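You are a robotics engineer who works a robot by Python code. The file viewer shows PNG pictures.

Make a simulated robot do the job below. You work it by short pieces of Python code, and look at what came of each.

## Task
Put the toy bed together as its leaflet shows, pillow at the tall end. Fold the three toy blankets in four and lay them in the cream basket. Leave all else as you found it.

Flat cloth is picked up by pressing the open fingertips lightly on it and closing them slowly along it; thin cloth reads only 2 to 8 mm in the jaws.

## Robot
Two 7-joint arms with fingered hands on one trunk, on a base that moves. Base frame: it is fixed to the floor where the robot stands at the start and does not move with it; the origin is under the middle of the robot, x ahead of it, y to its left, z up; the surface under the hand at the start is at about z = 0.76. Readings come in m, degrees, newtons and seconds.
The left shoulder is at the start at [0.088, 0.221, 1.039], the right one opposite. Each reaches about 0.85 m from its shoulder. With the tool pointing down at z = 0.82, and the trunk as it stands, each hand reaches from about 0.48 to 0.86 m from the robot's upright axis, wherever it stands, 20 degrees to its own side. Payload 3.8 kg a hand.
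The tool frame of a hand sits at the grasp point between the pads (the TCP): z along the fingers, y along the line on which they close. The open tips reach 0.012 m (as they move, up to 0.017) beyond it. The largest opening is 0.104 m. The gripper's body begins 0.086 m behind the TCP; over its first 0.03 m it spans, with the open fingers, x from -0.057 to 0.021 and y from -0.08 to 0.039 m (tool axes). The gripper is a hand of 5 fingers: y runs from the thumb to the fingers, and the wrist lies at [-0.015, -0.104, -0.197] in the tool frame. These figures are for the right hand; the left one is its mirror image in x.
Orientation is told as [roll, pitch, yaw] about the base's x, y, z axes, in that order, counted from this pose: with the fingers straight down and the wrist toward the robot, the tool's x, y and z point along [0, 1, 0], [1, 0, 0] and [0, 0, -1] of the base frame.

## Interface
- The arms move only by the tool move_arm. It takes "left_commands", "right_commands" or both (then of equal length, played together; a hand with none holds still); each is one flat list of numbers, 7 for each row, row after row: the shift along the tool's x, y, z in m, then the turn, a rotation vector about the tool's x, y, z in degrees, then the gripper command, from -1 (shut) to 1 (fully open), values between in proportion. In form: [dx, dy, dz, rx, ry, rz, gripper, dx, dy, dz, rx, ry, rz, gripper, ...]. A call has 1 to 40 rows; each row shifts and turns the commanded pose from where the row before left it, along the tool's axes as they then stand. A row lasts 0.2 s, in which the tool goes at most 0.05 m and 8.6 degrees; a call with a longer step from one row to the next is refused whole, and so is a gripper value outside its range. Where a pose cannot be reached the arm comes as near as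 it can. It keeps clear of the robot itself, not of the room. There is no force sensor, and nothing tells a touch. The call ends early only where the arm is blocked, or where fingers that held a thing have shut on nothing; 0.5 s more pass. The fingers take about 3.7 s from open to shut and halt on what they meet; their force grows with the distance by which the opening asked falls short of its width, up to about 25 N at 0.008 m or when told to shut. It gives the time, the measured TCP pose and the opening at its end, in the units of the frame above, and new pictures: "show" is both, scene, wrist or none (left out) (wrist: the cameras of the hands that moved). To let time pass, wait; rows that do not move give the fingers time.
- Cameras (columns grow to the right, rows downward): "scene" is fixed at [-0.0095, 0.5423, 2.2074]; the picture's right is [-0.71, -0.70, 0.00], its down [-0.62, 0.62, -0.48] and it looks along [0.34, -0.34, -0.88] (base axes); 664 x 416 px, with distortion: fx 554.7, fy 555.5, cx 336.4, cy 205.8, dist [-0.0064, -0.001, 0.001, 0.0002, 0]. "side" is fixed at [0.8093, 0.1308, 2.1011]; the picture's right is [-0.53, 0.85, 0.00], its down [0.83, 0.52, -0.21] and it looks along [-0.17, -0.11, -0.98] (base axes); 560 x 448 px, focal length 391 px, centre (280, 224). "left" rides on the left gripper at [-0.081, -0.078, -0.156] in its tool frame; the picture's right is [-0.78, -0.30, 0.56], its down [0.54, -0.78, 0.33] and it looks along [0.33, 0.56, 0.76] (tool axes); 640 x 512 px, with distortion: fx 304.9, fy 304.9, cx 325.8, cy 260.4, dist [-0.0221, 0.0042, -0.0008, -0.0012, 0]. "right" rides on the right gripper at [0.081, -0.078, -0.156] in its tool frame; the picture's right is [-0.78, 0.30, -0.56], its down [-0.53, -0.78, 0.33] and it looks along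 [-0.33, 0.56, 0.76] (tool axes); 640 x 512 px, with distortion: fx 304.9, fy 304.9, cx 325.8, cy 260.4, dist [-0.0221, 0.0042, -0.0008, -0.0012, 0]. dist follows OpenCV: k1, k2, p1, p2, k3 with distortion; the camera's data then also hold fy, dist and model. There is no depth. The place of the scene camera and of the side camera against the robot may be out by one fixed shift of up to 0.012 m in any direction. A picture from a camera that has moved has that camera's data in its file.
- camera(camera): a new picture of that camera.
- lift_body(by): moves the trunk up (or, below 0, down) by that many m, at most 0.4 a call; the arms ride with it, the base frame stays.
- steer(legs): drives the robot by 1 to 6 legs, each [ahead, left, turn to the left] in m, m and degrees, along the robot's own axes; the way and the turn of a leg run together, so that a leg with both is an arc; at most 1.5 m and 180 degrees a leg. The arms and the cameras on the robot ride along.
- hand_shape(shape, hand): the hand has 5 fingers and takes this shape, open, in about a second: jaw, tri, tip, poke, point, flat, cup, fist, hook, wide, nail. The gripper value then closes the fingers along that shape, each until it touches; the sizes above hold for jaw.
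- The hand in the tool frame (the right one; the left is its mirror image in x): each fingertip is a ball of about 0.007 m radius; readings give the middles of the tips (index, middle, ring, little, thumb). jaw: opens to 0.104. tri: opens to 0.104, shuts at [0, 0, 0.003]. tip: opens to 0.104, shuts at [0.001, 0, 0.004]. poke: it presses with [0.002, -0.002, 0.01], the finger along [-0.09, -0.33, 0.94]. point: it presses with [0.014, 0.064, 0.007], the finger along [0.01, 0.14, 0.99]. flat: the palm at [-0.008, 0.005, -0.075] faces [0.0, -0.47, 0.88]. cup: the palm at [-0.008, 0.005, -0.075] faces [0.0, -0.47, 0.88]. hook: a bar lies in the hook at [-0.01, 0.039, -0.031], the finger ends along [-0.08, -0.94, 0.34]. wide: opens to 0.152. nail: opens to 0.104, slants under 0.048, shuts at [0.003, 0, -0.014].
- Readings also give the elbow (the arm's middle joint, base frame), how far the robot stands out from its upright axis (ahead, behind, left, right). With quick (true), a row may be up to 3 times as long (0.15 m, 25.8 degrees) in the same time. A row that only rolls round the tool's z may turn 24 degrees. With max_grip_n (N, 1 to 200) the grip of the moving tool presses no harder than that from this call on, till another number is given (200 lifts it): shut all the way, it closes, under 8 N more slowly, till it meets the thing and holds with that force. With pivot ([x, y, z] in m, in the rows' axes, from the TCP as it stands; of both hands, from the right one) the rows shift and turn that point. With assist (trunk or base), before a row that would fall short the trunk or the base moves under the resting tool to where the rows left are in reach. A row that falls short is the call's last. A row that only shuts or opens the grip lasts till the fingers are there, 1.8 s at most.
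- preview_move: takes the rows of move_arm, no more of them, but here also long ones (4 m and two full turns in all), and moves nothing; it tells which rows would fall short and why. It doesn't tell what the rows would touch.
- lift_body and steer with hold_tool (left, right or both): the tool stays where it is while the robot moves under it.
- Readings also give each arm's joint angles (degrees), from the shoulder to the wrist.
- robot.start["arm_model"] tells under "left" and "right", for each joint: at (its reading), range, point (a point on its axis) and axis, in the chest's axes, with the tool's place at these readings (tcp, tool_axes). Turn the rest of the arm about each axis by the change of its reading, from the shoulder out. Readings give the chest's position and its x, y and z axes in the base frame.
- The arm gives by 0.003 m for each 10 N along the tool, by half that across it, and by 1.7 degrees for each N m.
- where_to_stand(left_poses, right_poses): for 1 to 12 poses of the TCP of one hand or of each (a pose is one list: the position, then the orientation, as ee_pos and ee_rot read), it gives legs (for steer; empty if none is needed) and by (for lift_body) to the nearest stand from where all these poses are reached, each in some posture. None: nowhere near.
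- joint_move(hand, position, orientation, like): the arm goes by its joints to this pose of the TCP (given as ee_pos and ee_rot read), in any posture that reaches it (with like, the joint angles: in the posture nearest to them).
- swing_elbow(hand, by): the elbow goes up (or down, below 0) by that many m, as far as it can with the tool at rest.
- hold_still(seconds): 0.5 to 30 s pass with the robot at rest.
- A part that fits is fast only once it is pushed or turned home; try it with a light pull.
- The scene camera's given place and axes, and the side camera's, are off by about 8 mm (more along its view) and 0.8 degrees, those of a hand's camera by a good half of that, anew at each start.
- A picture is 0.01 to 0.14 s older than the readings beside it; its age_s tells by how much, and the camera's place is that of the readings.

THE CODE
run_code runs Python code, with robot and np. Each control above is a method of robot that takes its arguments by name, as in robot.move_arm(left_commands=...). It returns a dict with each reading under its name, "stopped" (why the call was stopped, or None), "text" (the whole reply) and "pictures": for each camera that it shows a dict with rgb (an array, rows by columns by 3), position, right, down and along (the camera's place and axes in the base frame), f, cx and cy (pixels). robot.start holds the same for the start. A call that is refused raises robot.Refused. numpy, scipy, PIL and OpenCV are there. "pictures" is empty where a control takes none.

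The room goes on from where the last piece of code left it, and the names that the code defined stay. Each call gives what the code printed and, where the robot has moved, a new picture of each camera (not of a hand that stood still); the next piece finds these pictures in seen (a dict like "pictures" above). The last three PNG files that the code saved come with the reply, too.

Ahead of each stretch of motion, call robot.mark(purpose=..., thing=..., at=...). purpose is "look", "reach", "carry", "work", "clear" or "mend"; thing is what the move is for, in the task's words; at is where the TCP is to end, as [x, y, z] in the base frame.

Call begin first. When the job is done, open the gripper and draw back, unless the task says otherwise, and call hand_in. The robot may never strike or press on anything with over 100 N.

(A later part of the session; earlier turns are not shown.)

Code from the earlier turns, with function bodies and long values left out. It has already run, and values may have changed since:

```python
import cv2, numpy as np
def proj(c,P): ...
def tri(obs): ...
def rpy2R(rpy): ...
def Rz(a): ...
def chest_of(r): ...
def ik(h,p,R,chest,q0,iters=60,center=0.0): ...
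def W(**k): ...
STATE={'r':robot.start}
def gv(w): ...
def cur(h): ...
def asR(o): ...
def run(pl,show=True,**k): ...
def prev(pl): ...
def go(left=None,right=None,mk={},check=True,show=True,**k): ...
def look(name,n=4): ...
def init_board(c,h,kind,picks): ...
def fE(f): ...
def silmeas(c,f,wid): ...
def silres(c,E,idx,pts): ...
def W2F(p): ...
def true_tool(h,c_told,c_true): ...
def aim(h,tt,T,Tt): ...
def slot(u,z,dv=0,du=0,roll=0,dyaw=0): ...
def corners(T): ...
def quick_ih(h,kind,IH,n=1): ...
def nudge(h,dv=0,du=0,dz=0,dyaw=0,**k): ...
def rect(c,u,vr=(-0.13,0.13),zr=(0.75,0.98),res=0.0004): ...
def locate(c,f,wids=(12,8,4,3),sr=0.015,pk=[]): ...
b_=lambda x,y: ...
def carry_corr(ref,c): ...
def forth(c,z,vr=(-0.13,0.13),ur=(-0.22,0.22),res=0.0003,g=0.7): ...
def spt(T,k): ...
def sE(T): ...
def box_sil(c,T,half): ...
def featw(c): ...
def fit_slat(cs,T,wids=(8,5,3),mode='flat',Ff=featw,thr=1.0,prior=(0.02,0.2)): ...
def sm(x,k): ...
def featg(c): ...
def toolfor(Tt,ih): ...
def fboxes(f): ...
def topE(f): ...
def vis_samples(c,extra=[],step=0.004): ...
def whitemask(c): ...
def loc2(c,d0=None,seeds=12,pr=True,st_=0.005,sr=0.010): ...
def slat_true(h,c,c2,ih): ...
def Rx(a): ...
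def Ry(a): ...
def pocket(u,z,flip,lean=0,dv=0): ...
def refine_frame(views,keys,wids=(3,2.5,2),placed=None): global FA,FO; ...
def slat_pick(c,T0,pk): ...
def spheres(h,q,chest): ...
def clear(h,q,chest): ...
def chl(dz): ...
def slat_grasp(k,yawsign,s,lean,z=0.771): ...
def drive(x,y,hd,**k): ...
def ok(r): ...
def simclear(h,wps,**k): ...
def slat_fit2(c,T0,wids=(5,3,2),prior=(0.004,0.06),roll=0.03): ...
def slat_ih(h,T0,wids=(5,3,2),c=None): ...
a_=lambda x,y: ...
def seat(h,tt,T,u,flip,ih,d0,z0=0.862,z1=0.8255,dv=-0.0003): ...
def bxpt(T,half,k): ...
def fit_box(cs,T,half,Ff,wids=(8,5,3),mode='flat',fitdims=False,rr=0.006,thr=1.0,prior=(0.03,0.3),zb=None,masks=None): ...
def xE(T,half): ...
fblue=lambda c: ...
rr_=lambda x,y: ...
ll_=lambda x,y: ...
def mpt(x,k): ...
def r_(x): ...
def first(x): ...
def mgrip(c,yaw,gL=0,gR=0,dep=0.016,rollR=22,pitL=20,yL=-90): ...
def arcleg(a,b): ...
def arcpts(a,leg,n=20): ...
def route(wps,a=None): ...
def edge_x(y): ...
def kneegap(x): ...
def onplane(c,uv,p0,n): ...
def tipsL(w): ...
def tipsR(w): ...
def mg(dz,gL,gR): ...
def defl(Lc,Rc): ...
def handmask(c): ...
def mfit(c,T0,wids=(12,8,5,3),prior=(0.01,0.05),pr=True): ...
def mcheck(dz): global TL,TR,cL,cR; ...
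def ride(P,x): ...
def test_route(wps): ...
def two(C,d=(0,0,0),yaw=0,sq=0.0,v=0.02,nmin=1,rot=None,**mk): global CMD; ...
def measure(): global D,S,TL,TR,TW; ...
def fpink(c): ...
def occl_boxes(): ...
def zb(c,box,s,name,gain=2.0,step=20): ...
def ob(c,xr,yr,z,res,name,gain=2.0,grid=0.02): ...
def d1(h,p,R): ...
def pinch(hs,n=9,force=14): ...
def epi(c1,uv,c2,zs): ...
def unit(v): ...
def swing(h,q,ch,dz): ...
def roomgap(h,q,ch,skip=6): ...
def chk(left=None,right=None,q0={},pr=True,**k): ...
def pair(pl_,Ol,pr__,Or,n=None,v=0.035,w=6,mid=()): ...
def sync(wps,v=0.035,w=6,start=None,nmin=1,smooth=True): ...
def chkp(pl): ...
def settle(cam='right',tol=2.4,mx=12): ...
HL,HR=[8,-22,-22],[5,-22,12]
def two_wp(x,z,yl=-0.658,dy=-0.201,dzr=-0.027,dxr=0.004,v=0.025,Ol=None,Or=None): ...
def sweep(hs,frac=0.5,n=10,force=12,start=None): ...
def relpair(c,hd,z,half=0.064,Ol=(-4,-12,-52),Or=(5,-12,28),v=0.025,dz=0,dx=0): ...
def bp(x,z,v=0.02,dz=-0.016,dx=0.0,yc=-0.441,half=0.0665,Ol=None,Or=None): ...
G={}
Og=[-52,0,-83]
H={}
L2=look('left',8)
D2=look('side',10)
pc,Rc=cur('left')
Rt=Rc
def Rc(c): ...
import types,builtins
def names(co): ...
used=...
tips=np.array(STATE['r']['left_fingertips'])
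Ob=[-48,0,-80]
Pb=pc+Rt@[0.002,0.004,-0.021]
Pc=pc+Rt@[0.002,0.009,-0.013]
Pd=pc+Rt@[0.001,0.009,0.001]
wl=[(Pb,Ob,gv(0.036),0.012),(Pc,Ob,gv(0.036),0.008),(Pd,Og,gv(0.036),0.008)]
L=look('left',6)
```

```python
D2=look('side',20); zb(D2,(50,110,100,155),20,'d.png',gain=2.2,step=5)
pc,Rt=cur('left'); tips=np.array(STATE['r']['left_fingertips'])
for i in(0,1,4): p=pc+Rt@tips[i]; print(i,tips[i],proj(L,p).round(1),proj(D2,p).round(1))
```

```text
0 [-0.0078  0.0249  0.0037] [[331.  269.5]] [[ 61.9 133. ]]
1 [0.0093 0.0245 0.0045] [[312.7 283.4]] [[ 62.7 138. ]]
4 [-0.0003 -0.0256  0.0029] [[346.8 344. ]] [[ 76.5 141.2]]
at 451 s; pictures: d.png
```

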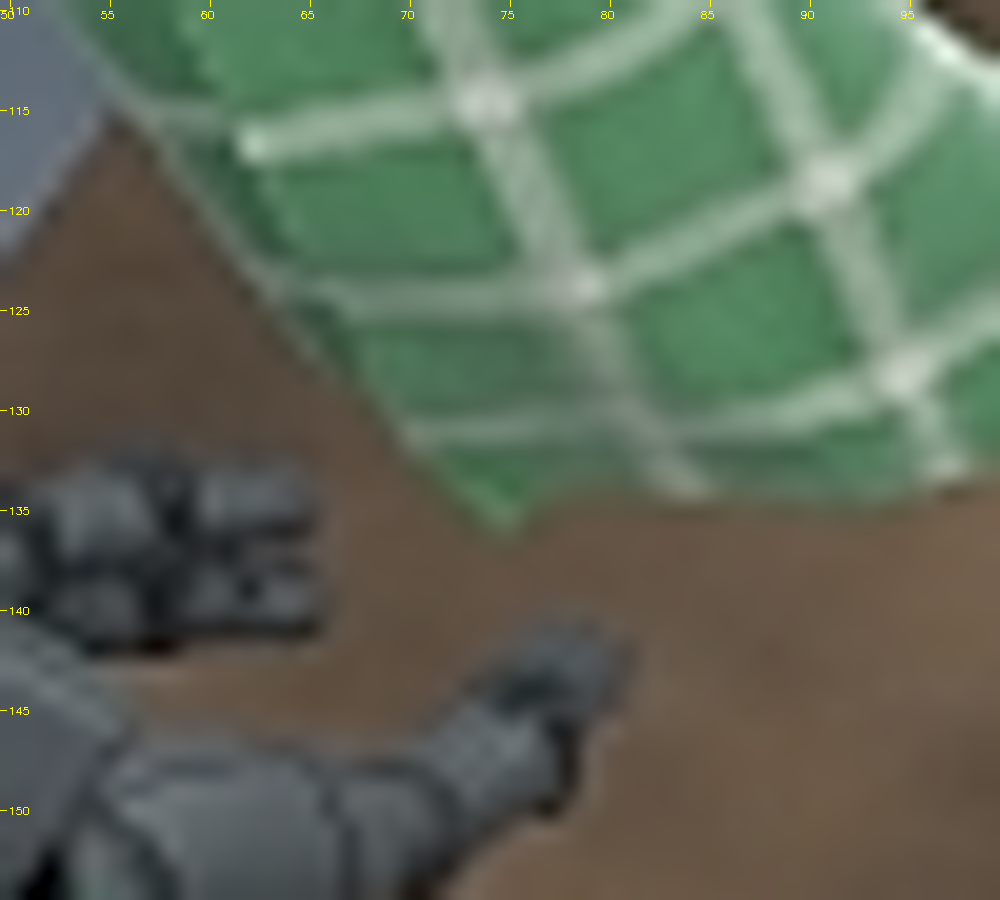

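```python
T_={}
for n_,a,b in[('idx',(329,279),(63,134.7)),('mid',(309,291.5),(63.5,139.3)),('K4',(347.5,316),(75,136.8)),('e8',(357,290.5),(70,131.2)),('x81',(392,325.5),(81,130.6)),('b1',(375.5,336),(84,134)),('e7',(388,261),(66,124.6)),('K2',(360,268),(66,128))]:
    p,e=tri([(L,a),(D2,b)]); T_[n_]=(p-pc)@Rt; print(n_,p.round(4),e,T_[n_].round(4))
off=(T_['idx']-tips[0]+T_['mid']-tips[1])/2; print('off',off)
for n_ in T_: print(n_,(T_[n_]-off).round(4))
```

```text
idx [ 0.7308 -0.6986  0.9969] [[0.2, -0.9], [0.2, 0.2]] [-0.0063  0.0171 -0.0007]
mid [ 0.741  -0.7002  0.98  ] [[0.6, -1.1], [0.2, 0.3]] [0.0127 0.0204 0.0034]
K4 [ 0.7138 -0.6854  0.9684] [[-0.4, 0.7], [-0.1, -0.2]] [0.005  0.0011 0.0291]
e8 [ 0.7095 -0.6957  0.9868] [[0.1, -0.4], [0.1, 0.1]] [-0.0126  0.0106  0.0212]
x81 [ 0.6897 -0.67    0.9844] [[0.2, -0.6], [0.1, 0.1]] [-0.0209 -0.0181  0.034 ]
b1 [ 0.6905 -0.6755  0.9561] [[0.1, -0.1], [0.0, 0.1]] [-0.0001 -0.0127  0.0531]
e7 [ 0.7028 -0.6903  1.0261] [[-0.0, 0.0], [0.0, 0.0]] [-0.0455  0.0041 -0.0009]
K2 [ 0.7087 -0.7053  0.9982] [[-0.0, 1.0], [-0.2, -0.1]] [-0.0227  0.0199  0.0154]
off [ 0.00244864 -0.00590845 -0.00274717]
idx [-0.0088  0.0231  0.002 ]
mid [0.0103 0.0263 0.0062]
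K4 [0.0026 0.007  0.0318]
e8 [-0.0151  0.0165  0.024 ]
x81 [-0.0234 -0.0122  0.0367]
b1 [-0.0025 -0.0068  0.0558]
e7 [-0.048   0.01    0.0018]
K2 [-0.0252  0.0258  0.0181]
at 451 s; pictures: none, as the robot has not moved
```

```python
Pd=pc+Rt@[-0.007,0.0065,0.037]
wl=[(pc+Rt@[0.001,0.007,0.010],Ob,gv(0.040),0.008),(pc+Rt@[-0.002,0.007,0.026],Ob,gv(0.040),0.008),(Pd,Ob,gv(0.040),0.008)]
chk(left=wl)
r=go(left=wl,show=False)
L=look('left',4); zb(L,(280,220,420,380),6,'l0.png',gain=2.6,step=10)
D2=look('side',10); zb(D2,(50,110,100,155),20,'d.png',gain=2.2,step=5)
```

```text
7 rows; gaps L,R,between, -err [ 0.09   0.188  0.144 -0.   ] {'left': ([93.0, 18.0, -55.0, 59.0, 118.0, -89.0, -5.0], [0.61, -0.35, 1.0])}
7 rows: ['every row is in reach']
at 453 s; pictures: scene, left, side, l0.png, d.png
```

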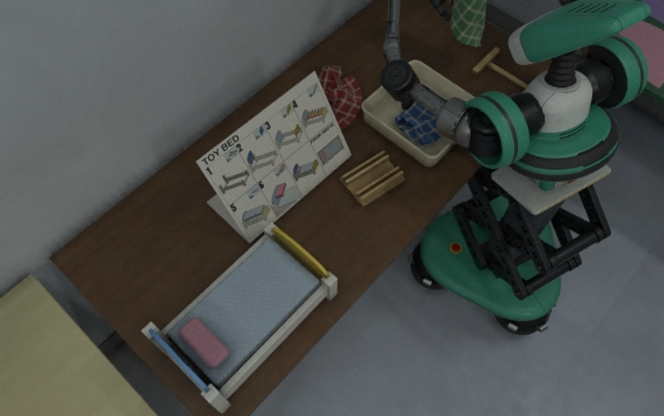

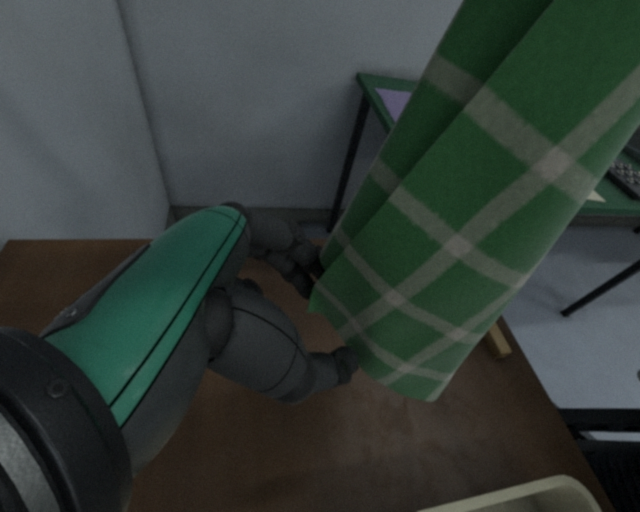

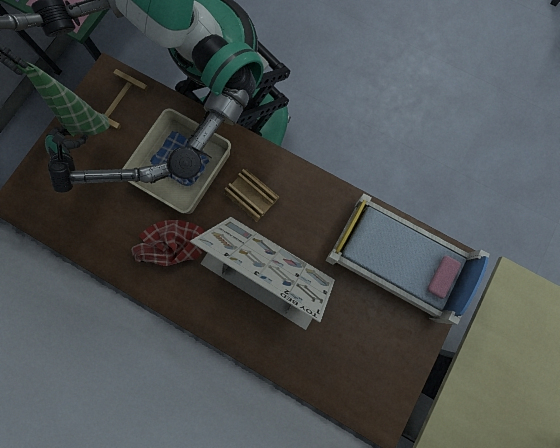

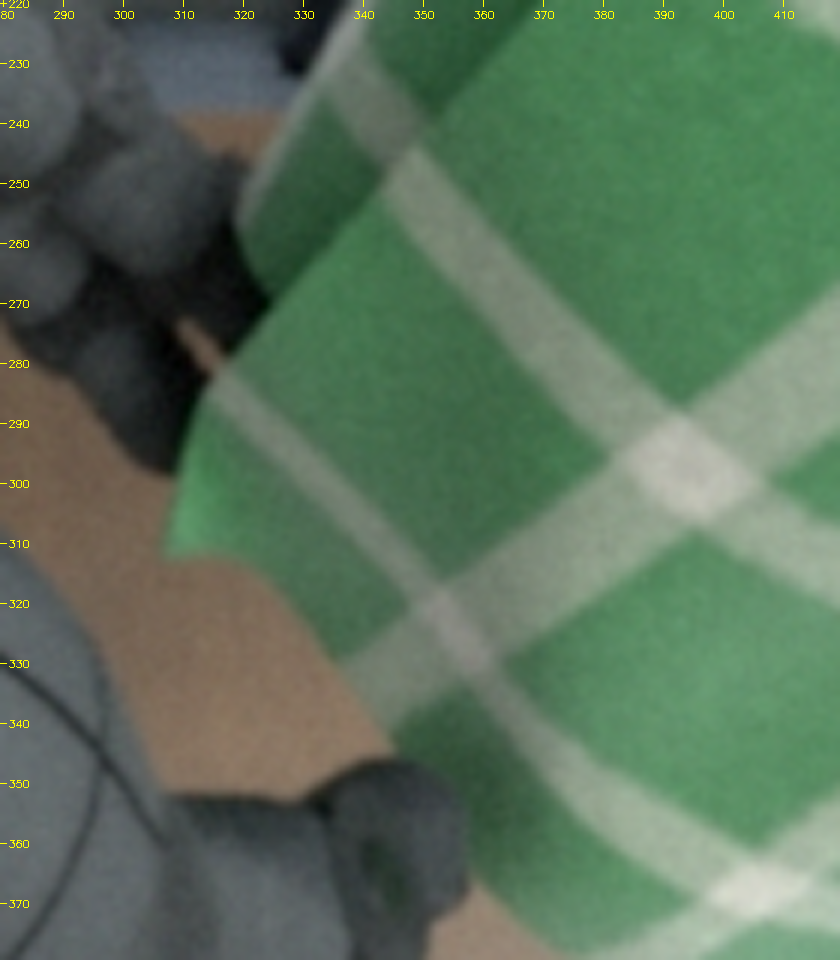

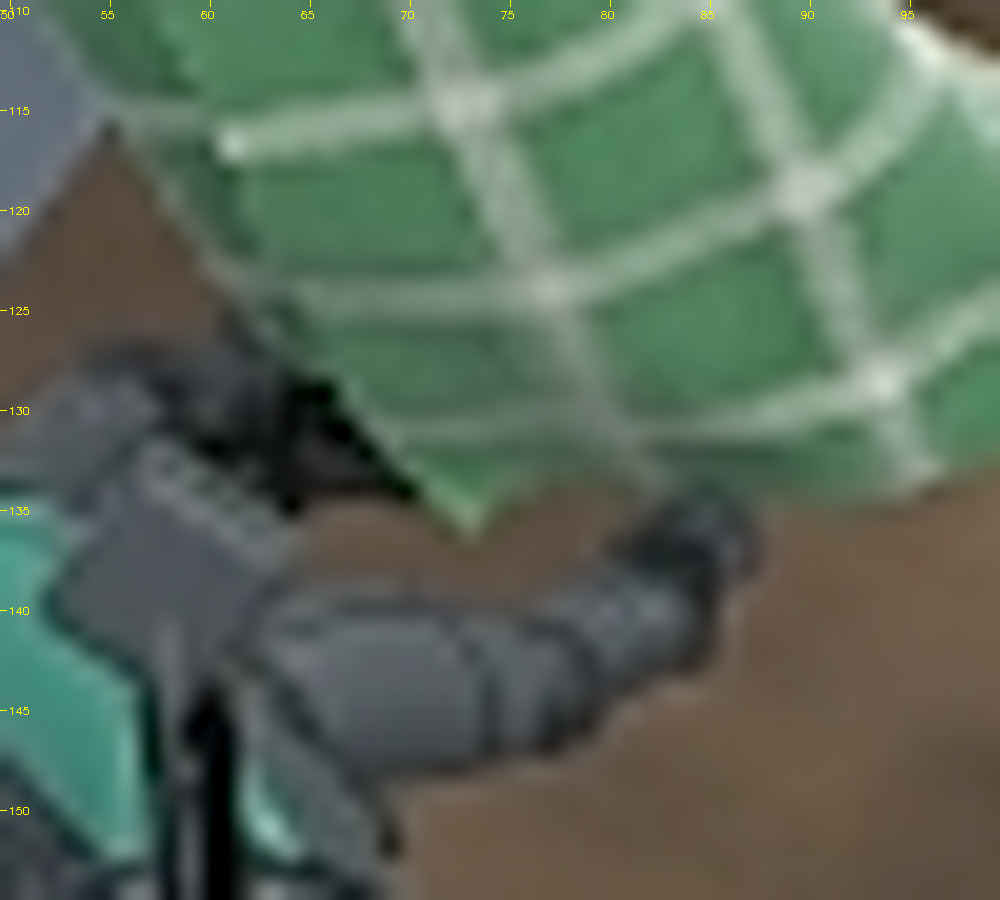

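```python
r=sweep('left',0.2,n=5,force=12); d1('left',Pd,rpy2R(Ob))
L=look('left',4); zb(L,(280,220,420,380),6,'l0.png',gain=2.6,step=10)
D2=look('side',10); zb(D2,(50,110,100,155),20,'d.png',gain=2.2,step=5)
```

```text
left dp [ 1.5 -7.4 -1.1] dR [ 0.  -0.2 -0. ] w 0.0 tips [[-10.1, 3.4, 3.8], [0.1, -9.1, 4.4]]
at 456 s; pictures: scene, left, side, l0.png, d.png
```

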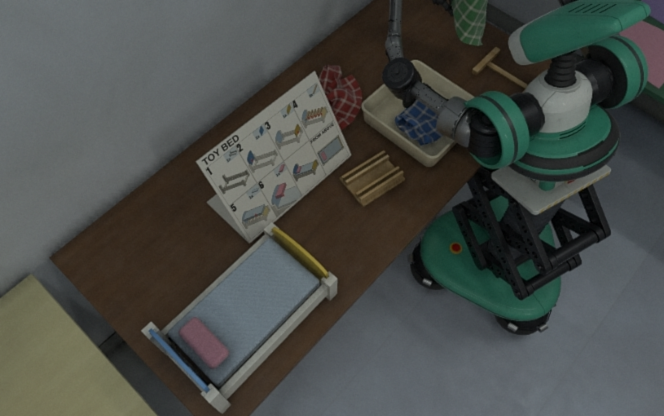

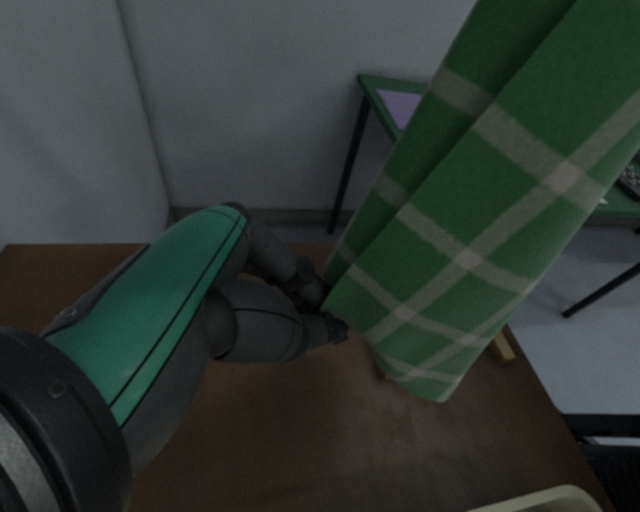

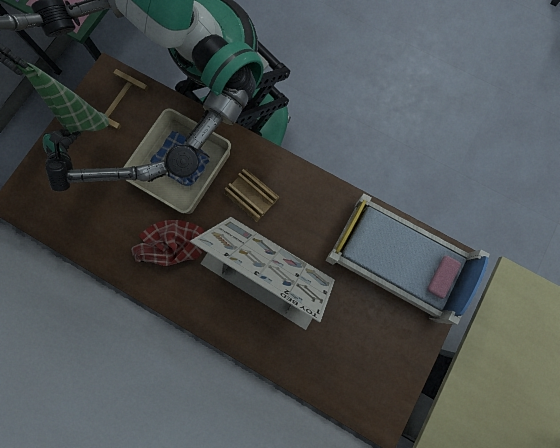

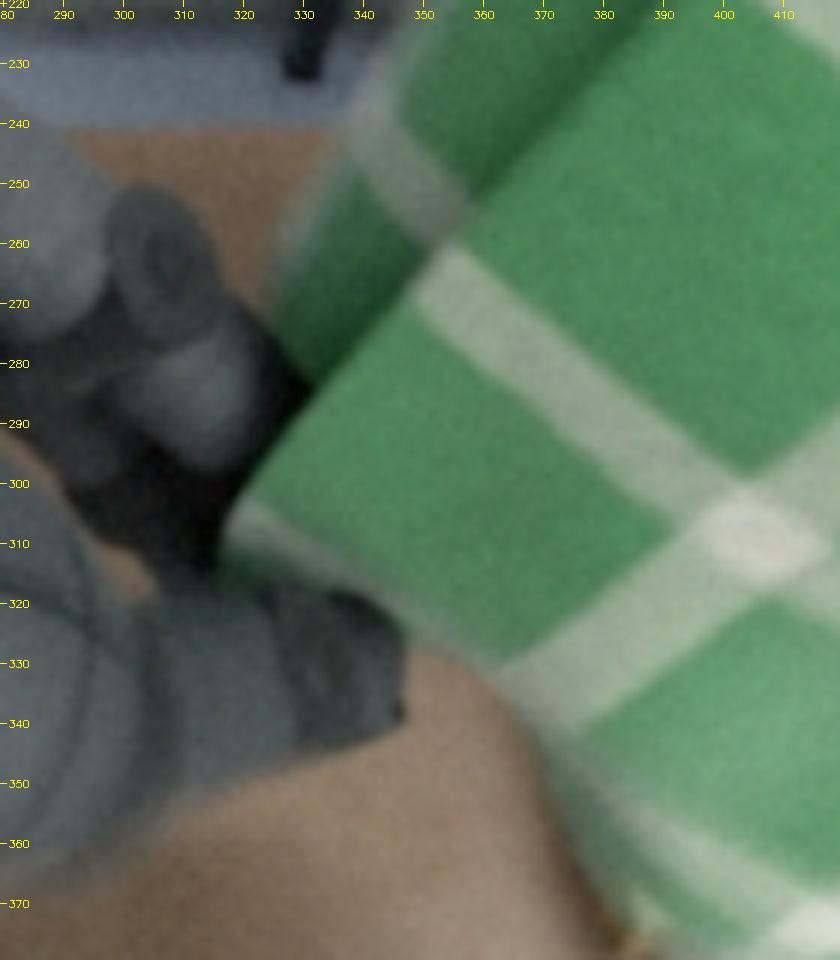

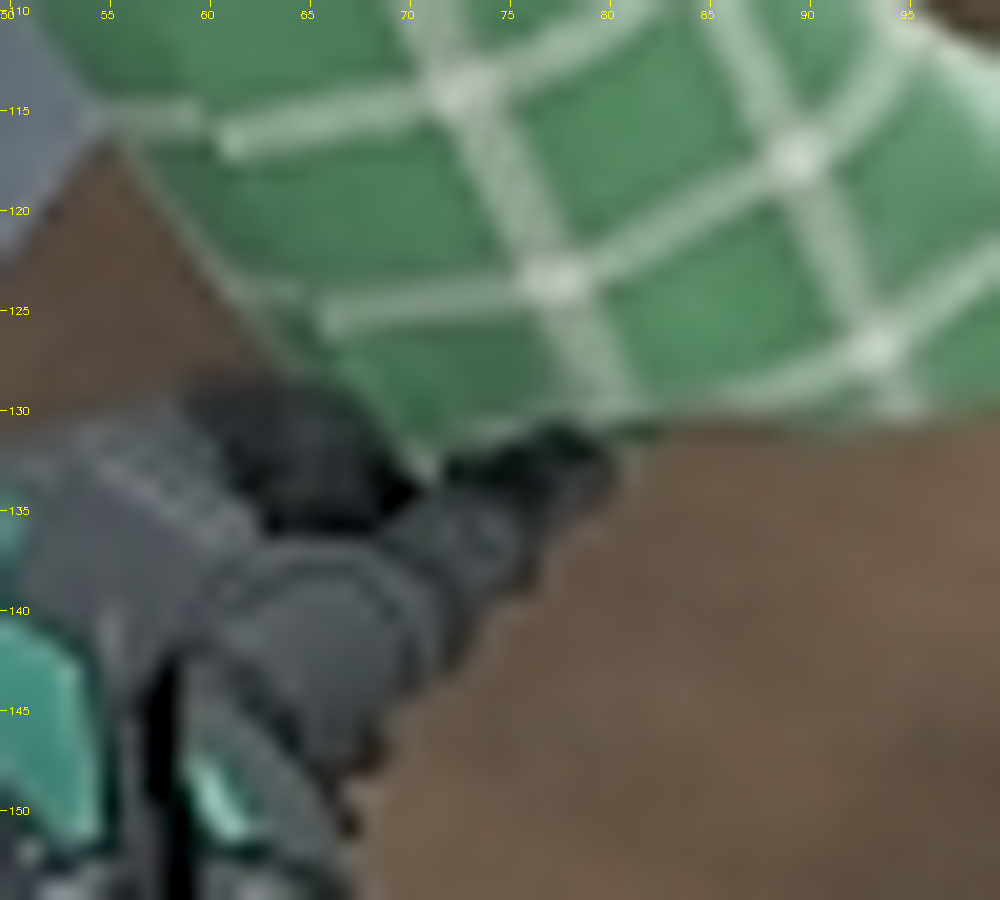

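```python
wps=[([0.725,-0.665,1.04],[-30,-8,-58],[0.675,-0.82,1.235],[2,-46,60]),([0.69,-0.65,1.085],[-8,-16,-35],[0.665,-0.895,1.15],[4,-30,28]),([0.655,-0.647,1.075],HL,[0.655,-0.918,1.075],HR)]
pl=sync(wps,v=0.025,w=5); m=chkp(pl)
assert m[3]>-0.002 and prev(pl)
robot.mark(purpose='work',thing='green toy blanket (spread it by two corners)',at=[0.655,-0.647,1.075])
r=run(pl)
settle('left',mx=30)
L=look('left',5); Rr=look('right',5); D=look('side',8)
zb(L,(200,100,640,512),2.2,'l.png',gain=2.2,step=20)
zb(Rr,(0,100,440,512),2.2,'r.png',gain=2.2,step=20)
zb(D,(0,40,130,180),7,'d.png',gain=2.2,step=10)
```

```text
20 rows; gaps L,R,between, -err [ 0.097  0.157  0.137 -0.   ] {'left': ([134.0, 30.0, -82.0, 121.0, 63.0, -97.0, 79.0], [0.58, -0.28, 1.17]), 'right': ([79.0, 68.0, -27.0, 109.0, 89.0, -70.0, 9.0], [0.25, -1.05, 1.01])}
hand distance [0.2488 0.2909 0.271 ]
20 rows: ['every row is in reach']
t 461.0 stopped: None base [0.1782, -0.5282, -15.4] chest [0.2234, -0.5391, 1.0523]
  left [0.6554, -0.6468, 1.076] [7.8, -22.0, -21.9] w 0.0 q [128.5, 29.5, -77.1, 120.9, 59.4, -100.6, 76.9] elb [0.5861, -0.2858, 1.152]
  right [0.6548, -0.9185, 1.0751] [4.7, -22.0, 12.3] w 0.0 q [94.3, 74.8, -46.7, 109.3, 94.9, -62.4, 8.8] elb [0.225, -1.055, 1.0431]
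   ["left joints allow a turn about the tool's z of: [220.0, -120.0]", "right joints allow a turn about the tool's z of: [180.0, -160.0]"]
settle 0 4
at 462 s; pictures: scene, right, left, side, l.png, r.png, d.png
```

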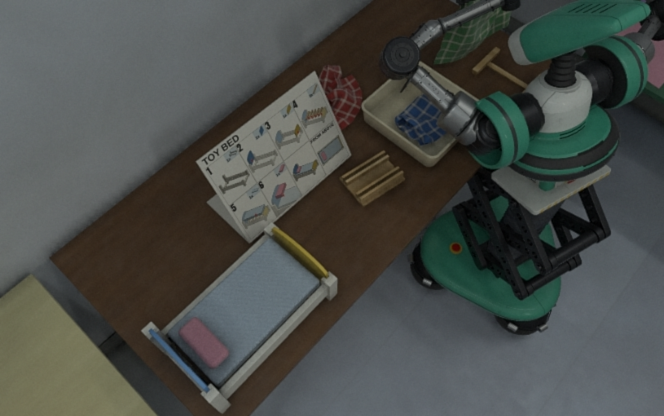

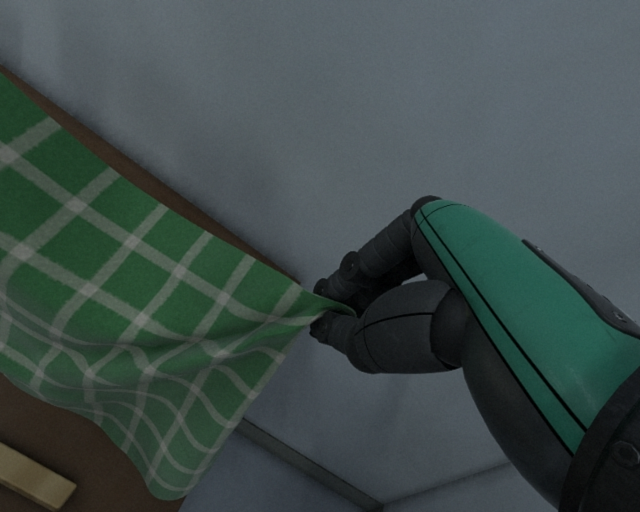

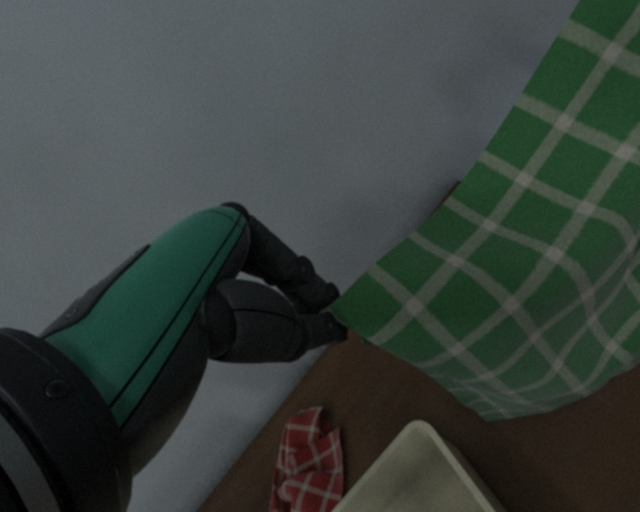

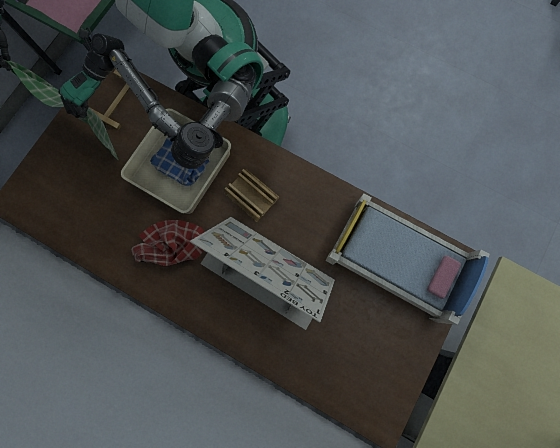

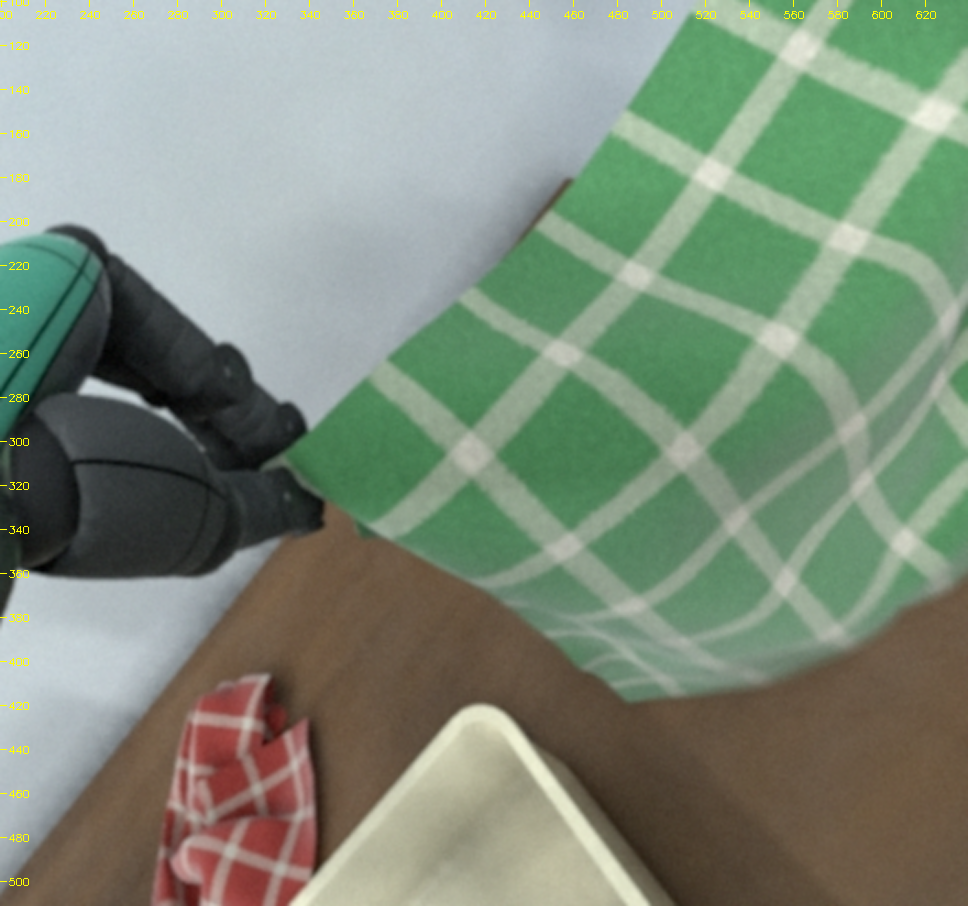

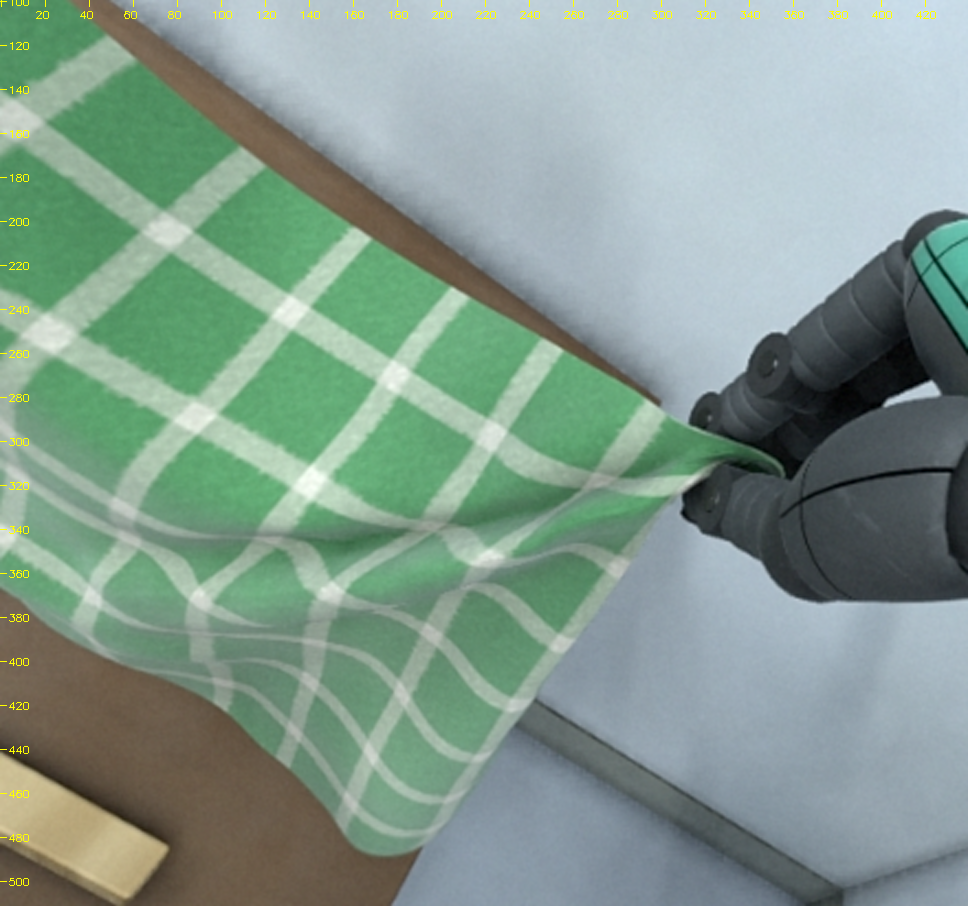

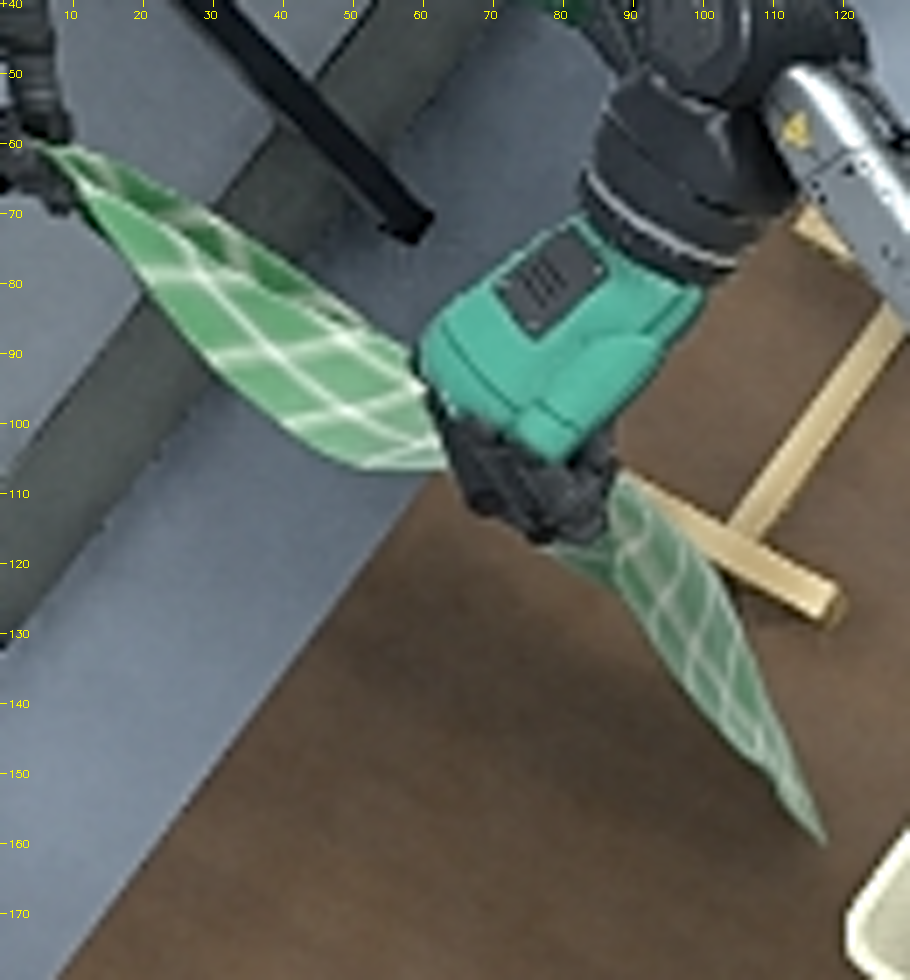

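```python
cl=[(414,306),(455,260),(489,225),(523,179),(563,122),(612,52)]; cr=[(7,153),(76,204),(132,241),(180,270),(223,298),(270,316)]
for sh in(0,1,2):
    print(sh,[ (tri([(L,cl[i+sh]),(Rr,cr[i])])[0].round(3).tolist(),tri([(L,cl[i+sh]),(Rr,cr[i])])[1]) for i in range(3)])
S=look('scene',8); zb(S,(425,0,525,75),10,'s.png',gain=2.2,step=10)
print(tri([(L,(484,419)),(D,(117.5,160.5))]))
```

```text
0 [([0.669, -0.678, 1.01], [[0.2, 0.1], [0.2, -0.2]]), ([0.68, -0.725, 0.998], [[0.8, 0.4], [0.6, -0.7]]), ([0.692, -0.767, 0.985], [[-1.1, -0.6], [-0.7, 1.0]])]
1 [([0.638, -0.716, 1.043], [[-3.8, -2.2], [-3.1, 3.3]]), ([0.652, -0.75, 1.027], [[-3.4, -1.8], [-2.5, 2.9]]), ([0.658, -0.789, 1.024], [[-2.8, -1.2], [-1.7, 2.3]])]
2 [([0.621, -0.737, 1.061], [[-8.1, -4.5], [-6.8, 6.7]]), ([0.63, -0.77, 1.053], [[-5.2, -2.4], [-3.6, 4.1]]), ([0.631, -0.806, 1.055], [[-4.2, -1.5], [-2.5, 3.2]])]
(array([ 0.68833302, -0.62352407,  0.7969307 ]), [[-0.5, -1.8], [0.6, -0.1]])
at 466 s; pictures: s.png
```

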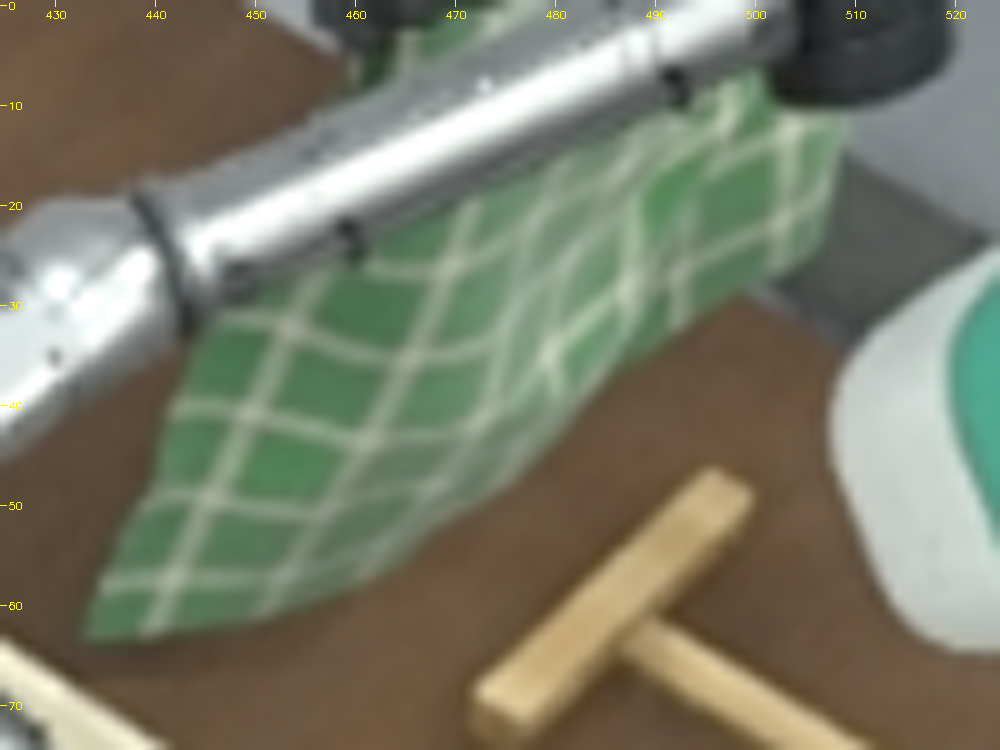

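```python
def static(pl_,Ol,pr_,Or,base=None,seed=None):
    ch=chest_of(STATE['r'])
    if base is not None:
        b=np.array(STATE['r']['robot x, y, heading']); Rb=Rz(base[2]-b[2]); ch=(Rb@(ch[0]-[b[0],b[1],0])+[base[0],base[1],0],Rb@ch[1])
    Q={}; es=[]
    for h,p_,O_ in(('left',pl_,Ol),('right',pr_,Or)):
        q=np.array((seed or {}).get(h,[100,40,-75,90,80,-65,30]),float)
        q,e1,ea,_=ik(h,np.array(p_,float),asR(O_),ch,q,120,0.05); Q[h]=q; es.append(e1)
    A,ra=spheres('left',Q['left'],ch); B,rb=spheres('right',Q['right'],ch)
    dd=np.linalg.norm(A[:,None]-B[None],axis=2)-ra[:,None]-rb[None]; i,j=np.unravel_index(dd.argmin(),dd.shape)
    print('gapL %.3f gapR %.3f between %.3f'%(roomgap('left',Q['left'],ch),roomgap('right',Q['right'],ch),dd.min()),(i-len(A),j-len(B)),np.round(es,3),Q['left'].round(0),Q['right'].round(0))
    return Q
print('blue pick'); static([0.83,-0.655,0.7725],[0,0,-99],[0.695,-0.655,0.768],[0,0,-68])
for Ol,Or in(([0,0,-99],[0,0,-68]),([0,0,-105],[0,0,-45]),([-8,0,-105],[8,0,-45]),([0,0,-110],[8,0,-30]),([0,0,-90],[10,0,-20])):
    print(Ol,Or); static([0.862,-0.625,0.7725],Ol,[0.757,-0.625,0.768],Or)
print('basket')
for Ol,Or in(((-10,-12,-24),(7,-12,28)),((-12,-14,-35),(12,-14,35)),((-8,-16,-45),(8,-16,45))):
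    for half in(0.0665,0.053):
        w=relpair([0.52,-0.441],2,0.815,half,Ol,Or); print(Ol,Or,half,end=' '); static(w[0],w[1],w[2],w[3],base=(0.02,-0.445,2))
```

```text
blue pick
gapL 0.066 gapR 0.049 between -0.025 (np.int64(-6), np.int64(-6)) [0. 0.] [ 91.  18. -72.  49. 102. -70. -61.] [  96.    8.  -92.   88.   53. -111.  129.]
[0, 0, -99] [0, 0, -68]
gapL 0.076 gapR 0.049 between -0.034 (np.int64(-6), np.int64(-6)) [0. 0.] [ 93.  15. -70.  35. 104. -75. -70.] [  96.   -5.  -91.   64.   50. -105.  120.]
[0, 0, -105] [0, 0, -45]
gapL 0.086 gapR 0.049 between -0.002 (np.int64(-6), np.int64(-6)) [0. 0.] [ 95.   8. -69.  22. 105. -80. -81.] [ 97.   4. -92.  79.  46. -95. 105.]
[-8, 0, -105] [8, 0, -45]
gapL 0.085 gapR 0.046 between 0.009 (np.int64(-6), np.int64(-6)) [0.018 0.   ] [ 95.   6. -66.  18. 103. -85. -79.] [ 94.   9. -90.  86.  41. -92. 110.]
[0, 0, -110] [8, 0, -30]
gapL 0.087 gapR 0.049 between 0.028 (np.int64(-2), np.int64(-2)) [0.003 0.   ] [ 96.   2. -59.  11.  96. -85. -90.] [ 94.  15. -90.  91.  41. -82.  98.]
[0, 0, -90] [10, 0, -20]
gapL 0.068 gapR 0.055 between 0.030 (np.int64(-6), np.int64(-6)) [0. 0.] [ 91.  21. -71.  47. 101. -68. -57.] [ 93.  20. -89.  94.  41. -74.  89.]
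basket
(-10, -12, -24) (7, -12, 28) 0.0665 gapL 0.073 gapR 0.075 between 0.078 (np.int64(-6), np.int64(-6)) [0. 0.] [ 86.  58. -81. 130.  42. -52.  61.] [ 86.  64. -80. 130.  47. -48.  52.]
(-10, -12, -24) (7, -12, 28) 0.053 gapL 0.073 gapR 0.075 between 0.051 (np.int64(-6), np.int64(-6)) [0. 0.] [ 86.  55. -82. 129.  41. -54.  63.] [ 86.  61. -81. 130.  45. -50.  54.]
(-12, -14, -35) (12, -14, 35) 0.0665 gapL 0.069 gapR 0.069 between 0.078 (np.int64(-2), np.int64(-2)) [0. 0.] [ 83.  61. -78. 126.  56. -40.  41.] [ 82.  67. -77. 127.  62. -37.  35.]
(-12, -14, -35) (12, -14, 35) 0.053 gapL 0.068 gapR 0.068 between 0.051 (np.int64(-2), np.int64(-2)) [0. 0.] [ 84.  59. -79. 126.  54. -42.  44.] [ 83.  64. -78. 126.  59. -39.  38.]
(-8, -16, -45) (8, -16, 45) 0.0665 gapL 0.068 gapR 0.069 between 0.070 (np.int64(-2), np.int64(-2)) [0. 0.] [ 83.  61. -78. 124.  65. -37.  24.] [ 82.  67. -77. 124.  72. -34.  16.]
(-8, -16, -45) (8, -16, 45) 0.053 gapL 0.067 gapR 0.067 between 0.043 (np.int64(-2), np.int64(-2)) [0. 0.] [ 83.  59. -78. 124.  62. -38.  27.] [ 82.  65. -77. 124.  69. -35.  20.]
at 466 s; pictures: none, as the robot has not moved
```

```python
HL2=[6,-20,10]; HR2=[0,-22,-16]
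wps=[([0.712,-0.622,1.066],HL2,[0.712,-0.940,1.066],HR2)]
pl=sync(wps,v=0.02,w=5); m=chkp(pl)
assert m[3]>-0.002 and prev(pl)
robot.mark(purpose='work',thing='green toy blanket (stretch the held edge)',at=[0.712,-0.622,1.066])
r=run(pl)
settle('left',mx=30)
L=look('left',5); Rr=look('right',5); D=look('side',8); S=look('scene',8)
zb(L,(200,100,640,512),2.2,'l.png',gain=2.2,step=20)
zb(Rr,(0,100,440,512),2.2,'r.png',gain=2.2,step=20)
zb(D,(0,40,130,180),7,'d.png',gain=2.2,step=10)
```

```text
8 rows; gaps L,R,between, -err [ 0.202  0.303  0.037 -0.   ] {'left': ([147.0, 19.0, -102.0, 103.0, 74.0, -103.0, 98.0], [0.55, -0.33, 1.23]), 'right': ([102.0, 62.0, -57.0, 109.0, 57.0, -76.0, 44.0], [0.29, -1.04, 1.05])}
hand distance [0.2717 0.318  0.318 ]
8 rows: ['every row is in reach']
t 471.9 stopped: None base [0.1781, -0.5282, -15.4] chest [0.2232, -0.539, 1.0532]
  left [0.7121, -0.6215, 1.0654] [6.1, -20.0, 9.9] w 0.0 q [145.0, 19.6, -100.0, 103.5, 72.2, -104.8, 97.7] elb [0.5521, -0.3269, 1.22]
  right [0.7118, -0.9394, 1.0665] [0.1, -21.7, -16.3] w 0.0 q [100.8, 61.4, -55.3, 109.3, 56.2, -77.3, 43.5] elb [0.2931, -1.041, 1.046]
   ["left joints allow a turn about the tool's z of: [180.0, -80.0]", "right joints allow a turn about the tool's z of: [160.0, -140.0]"]
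settle 15 0
at 474 s; pictures: scene, right, left, side, l.png, r.png, d.png
```

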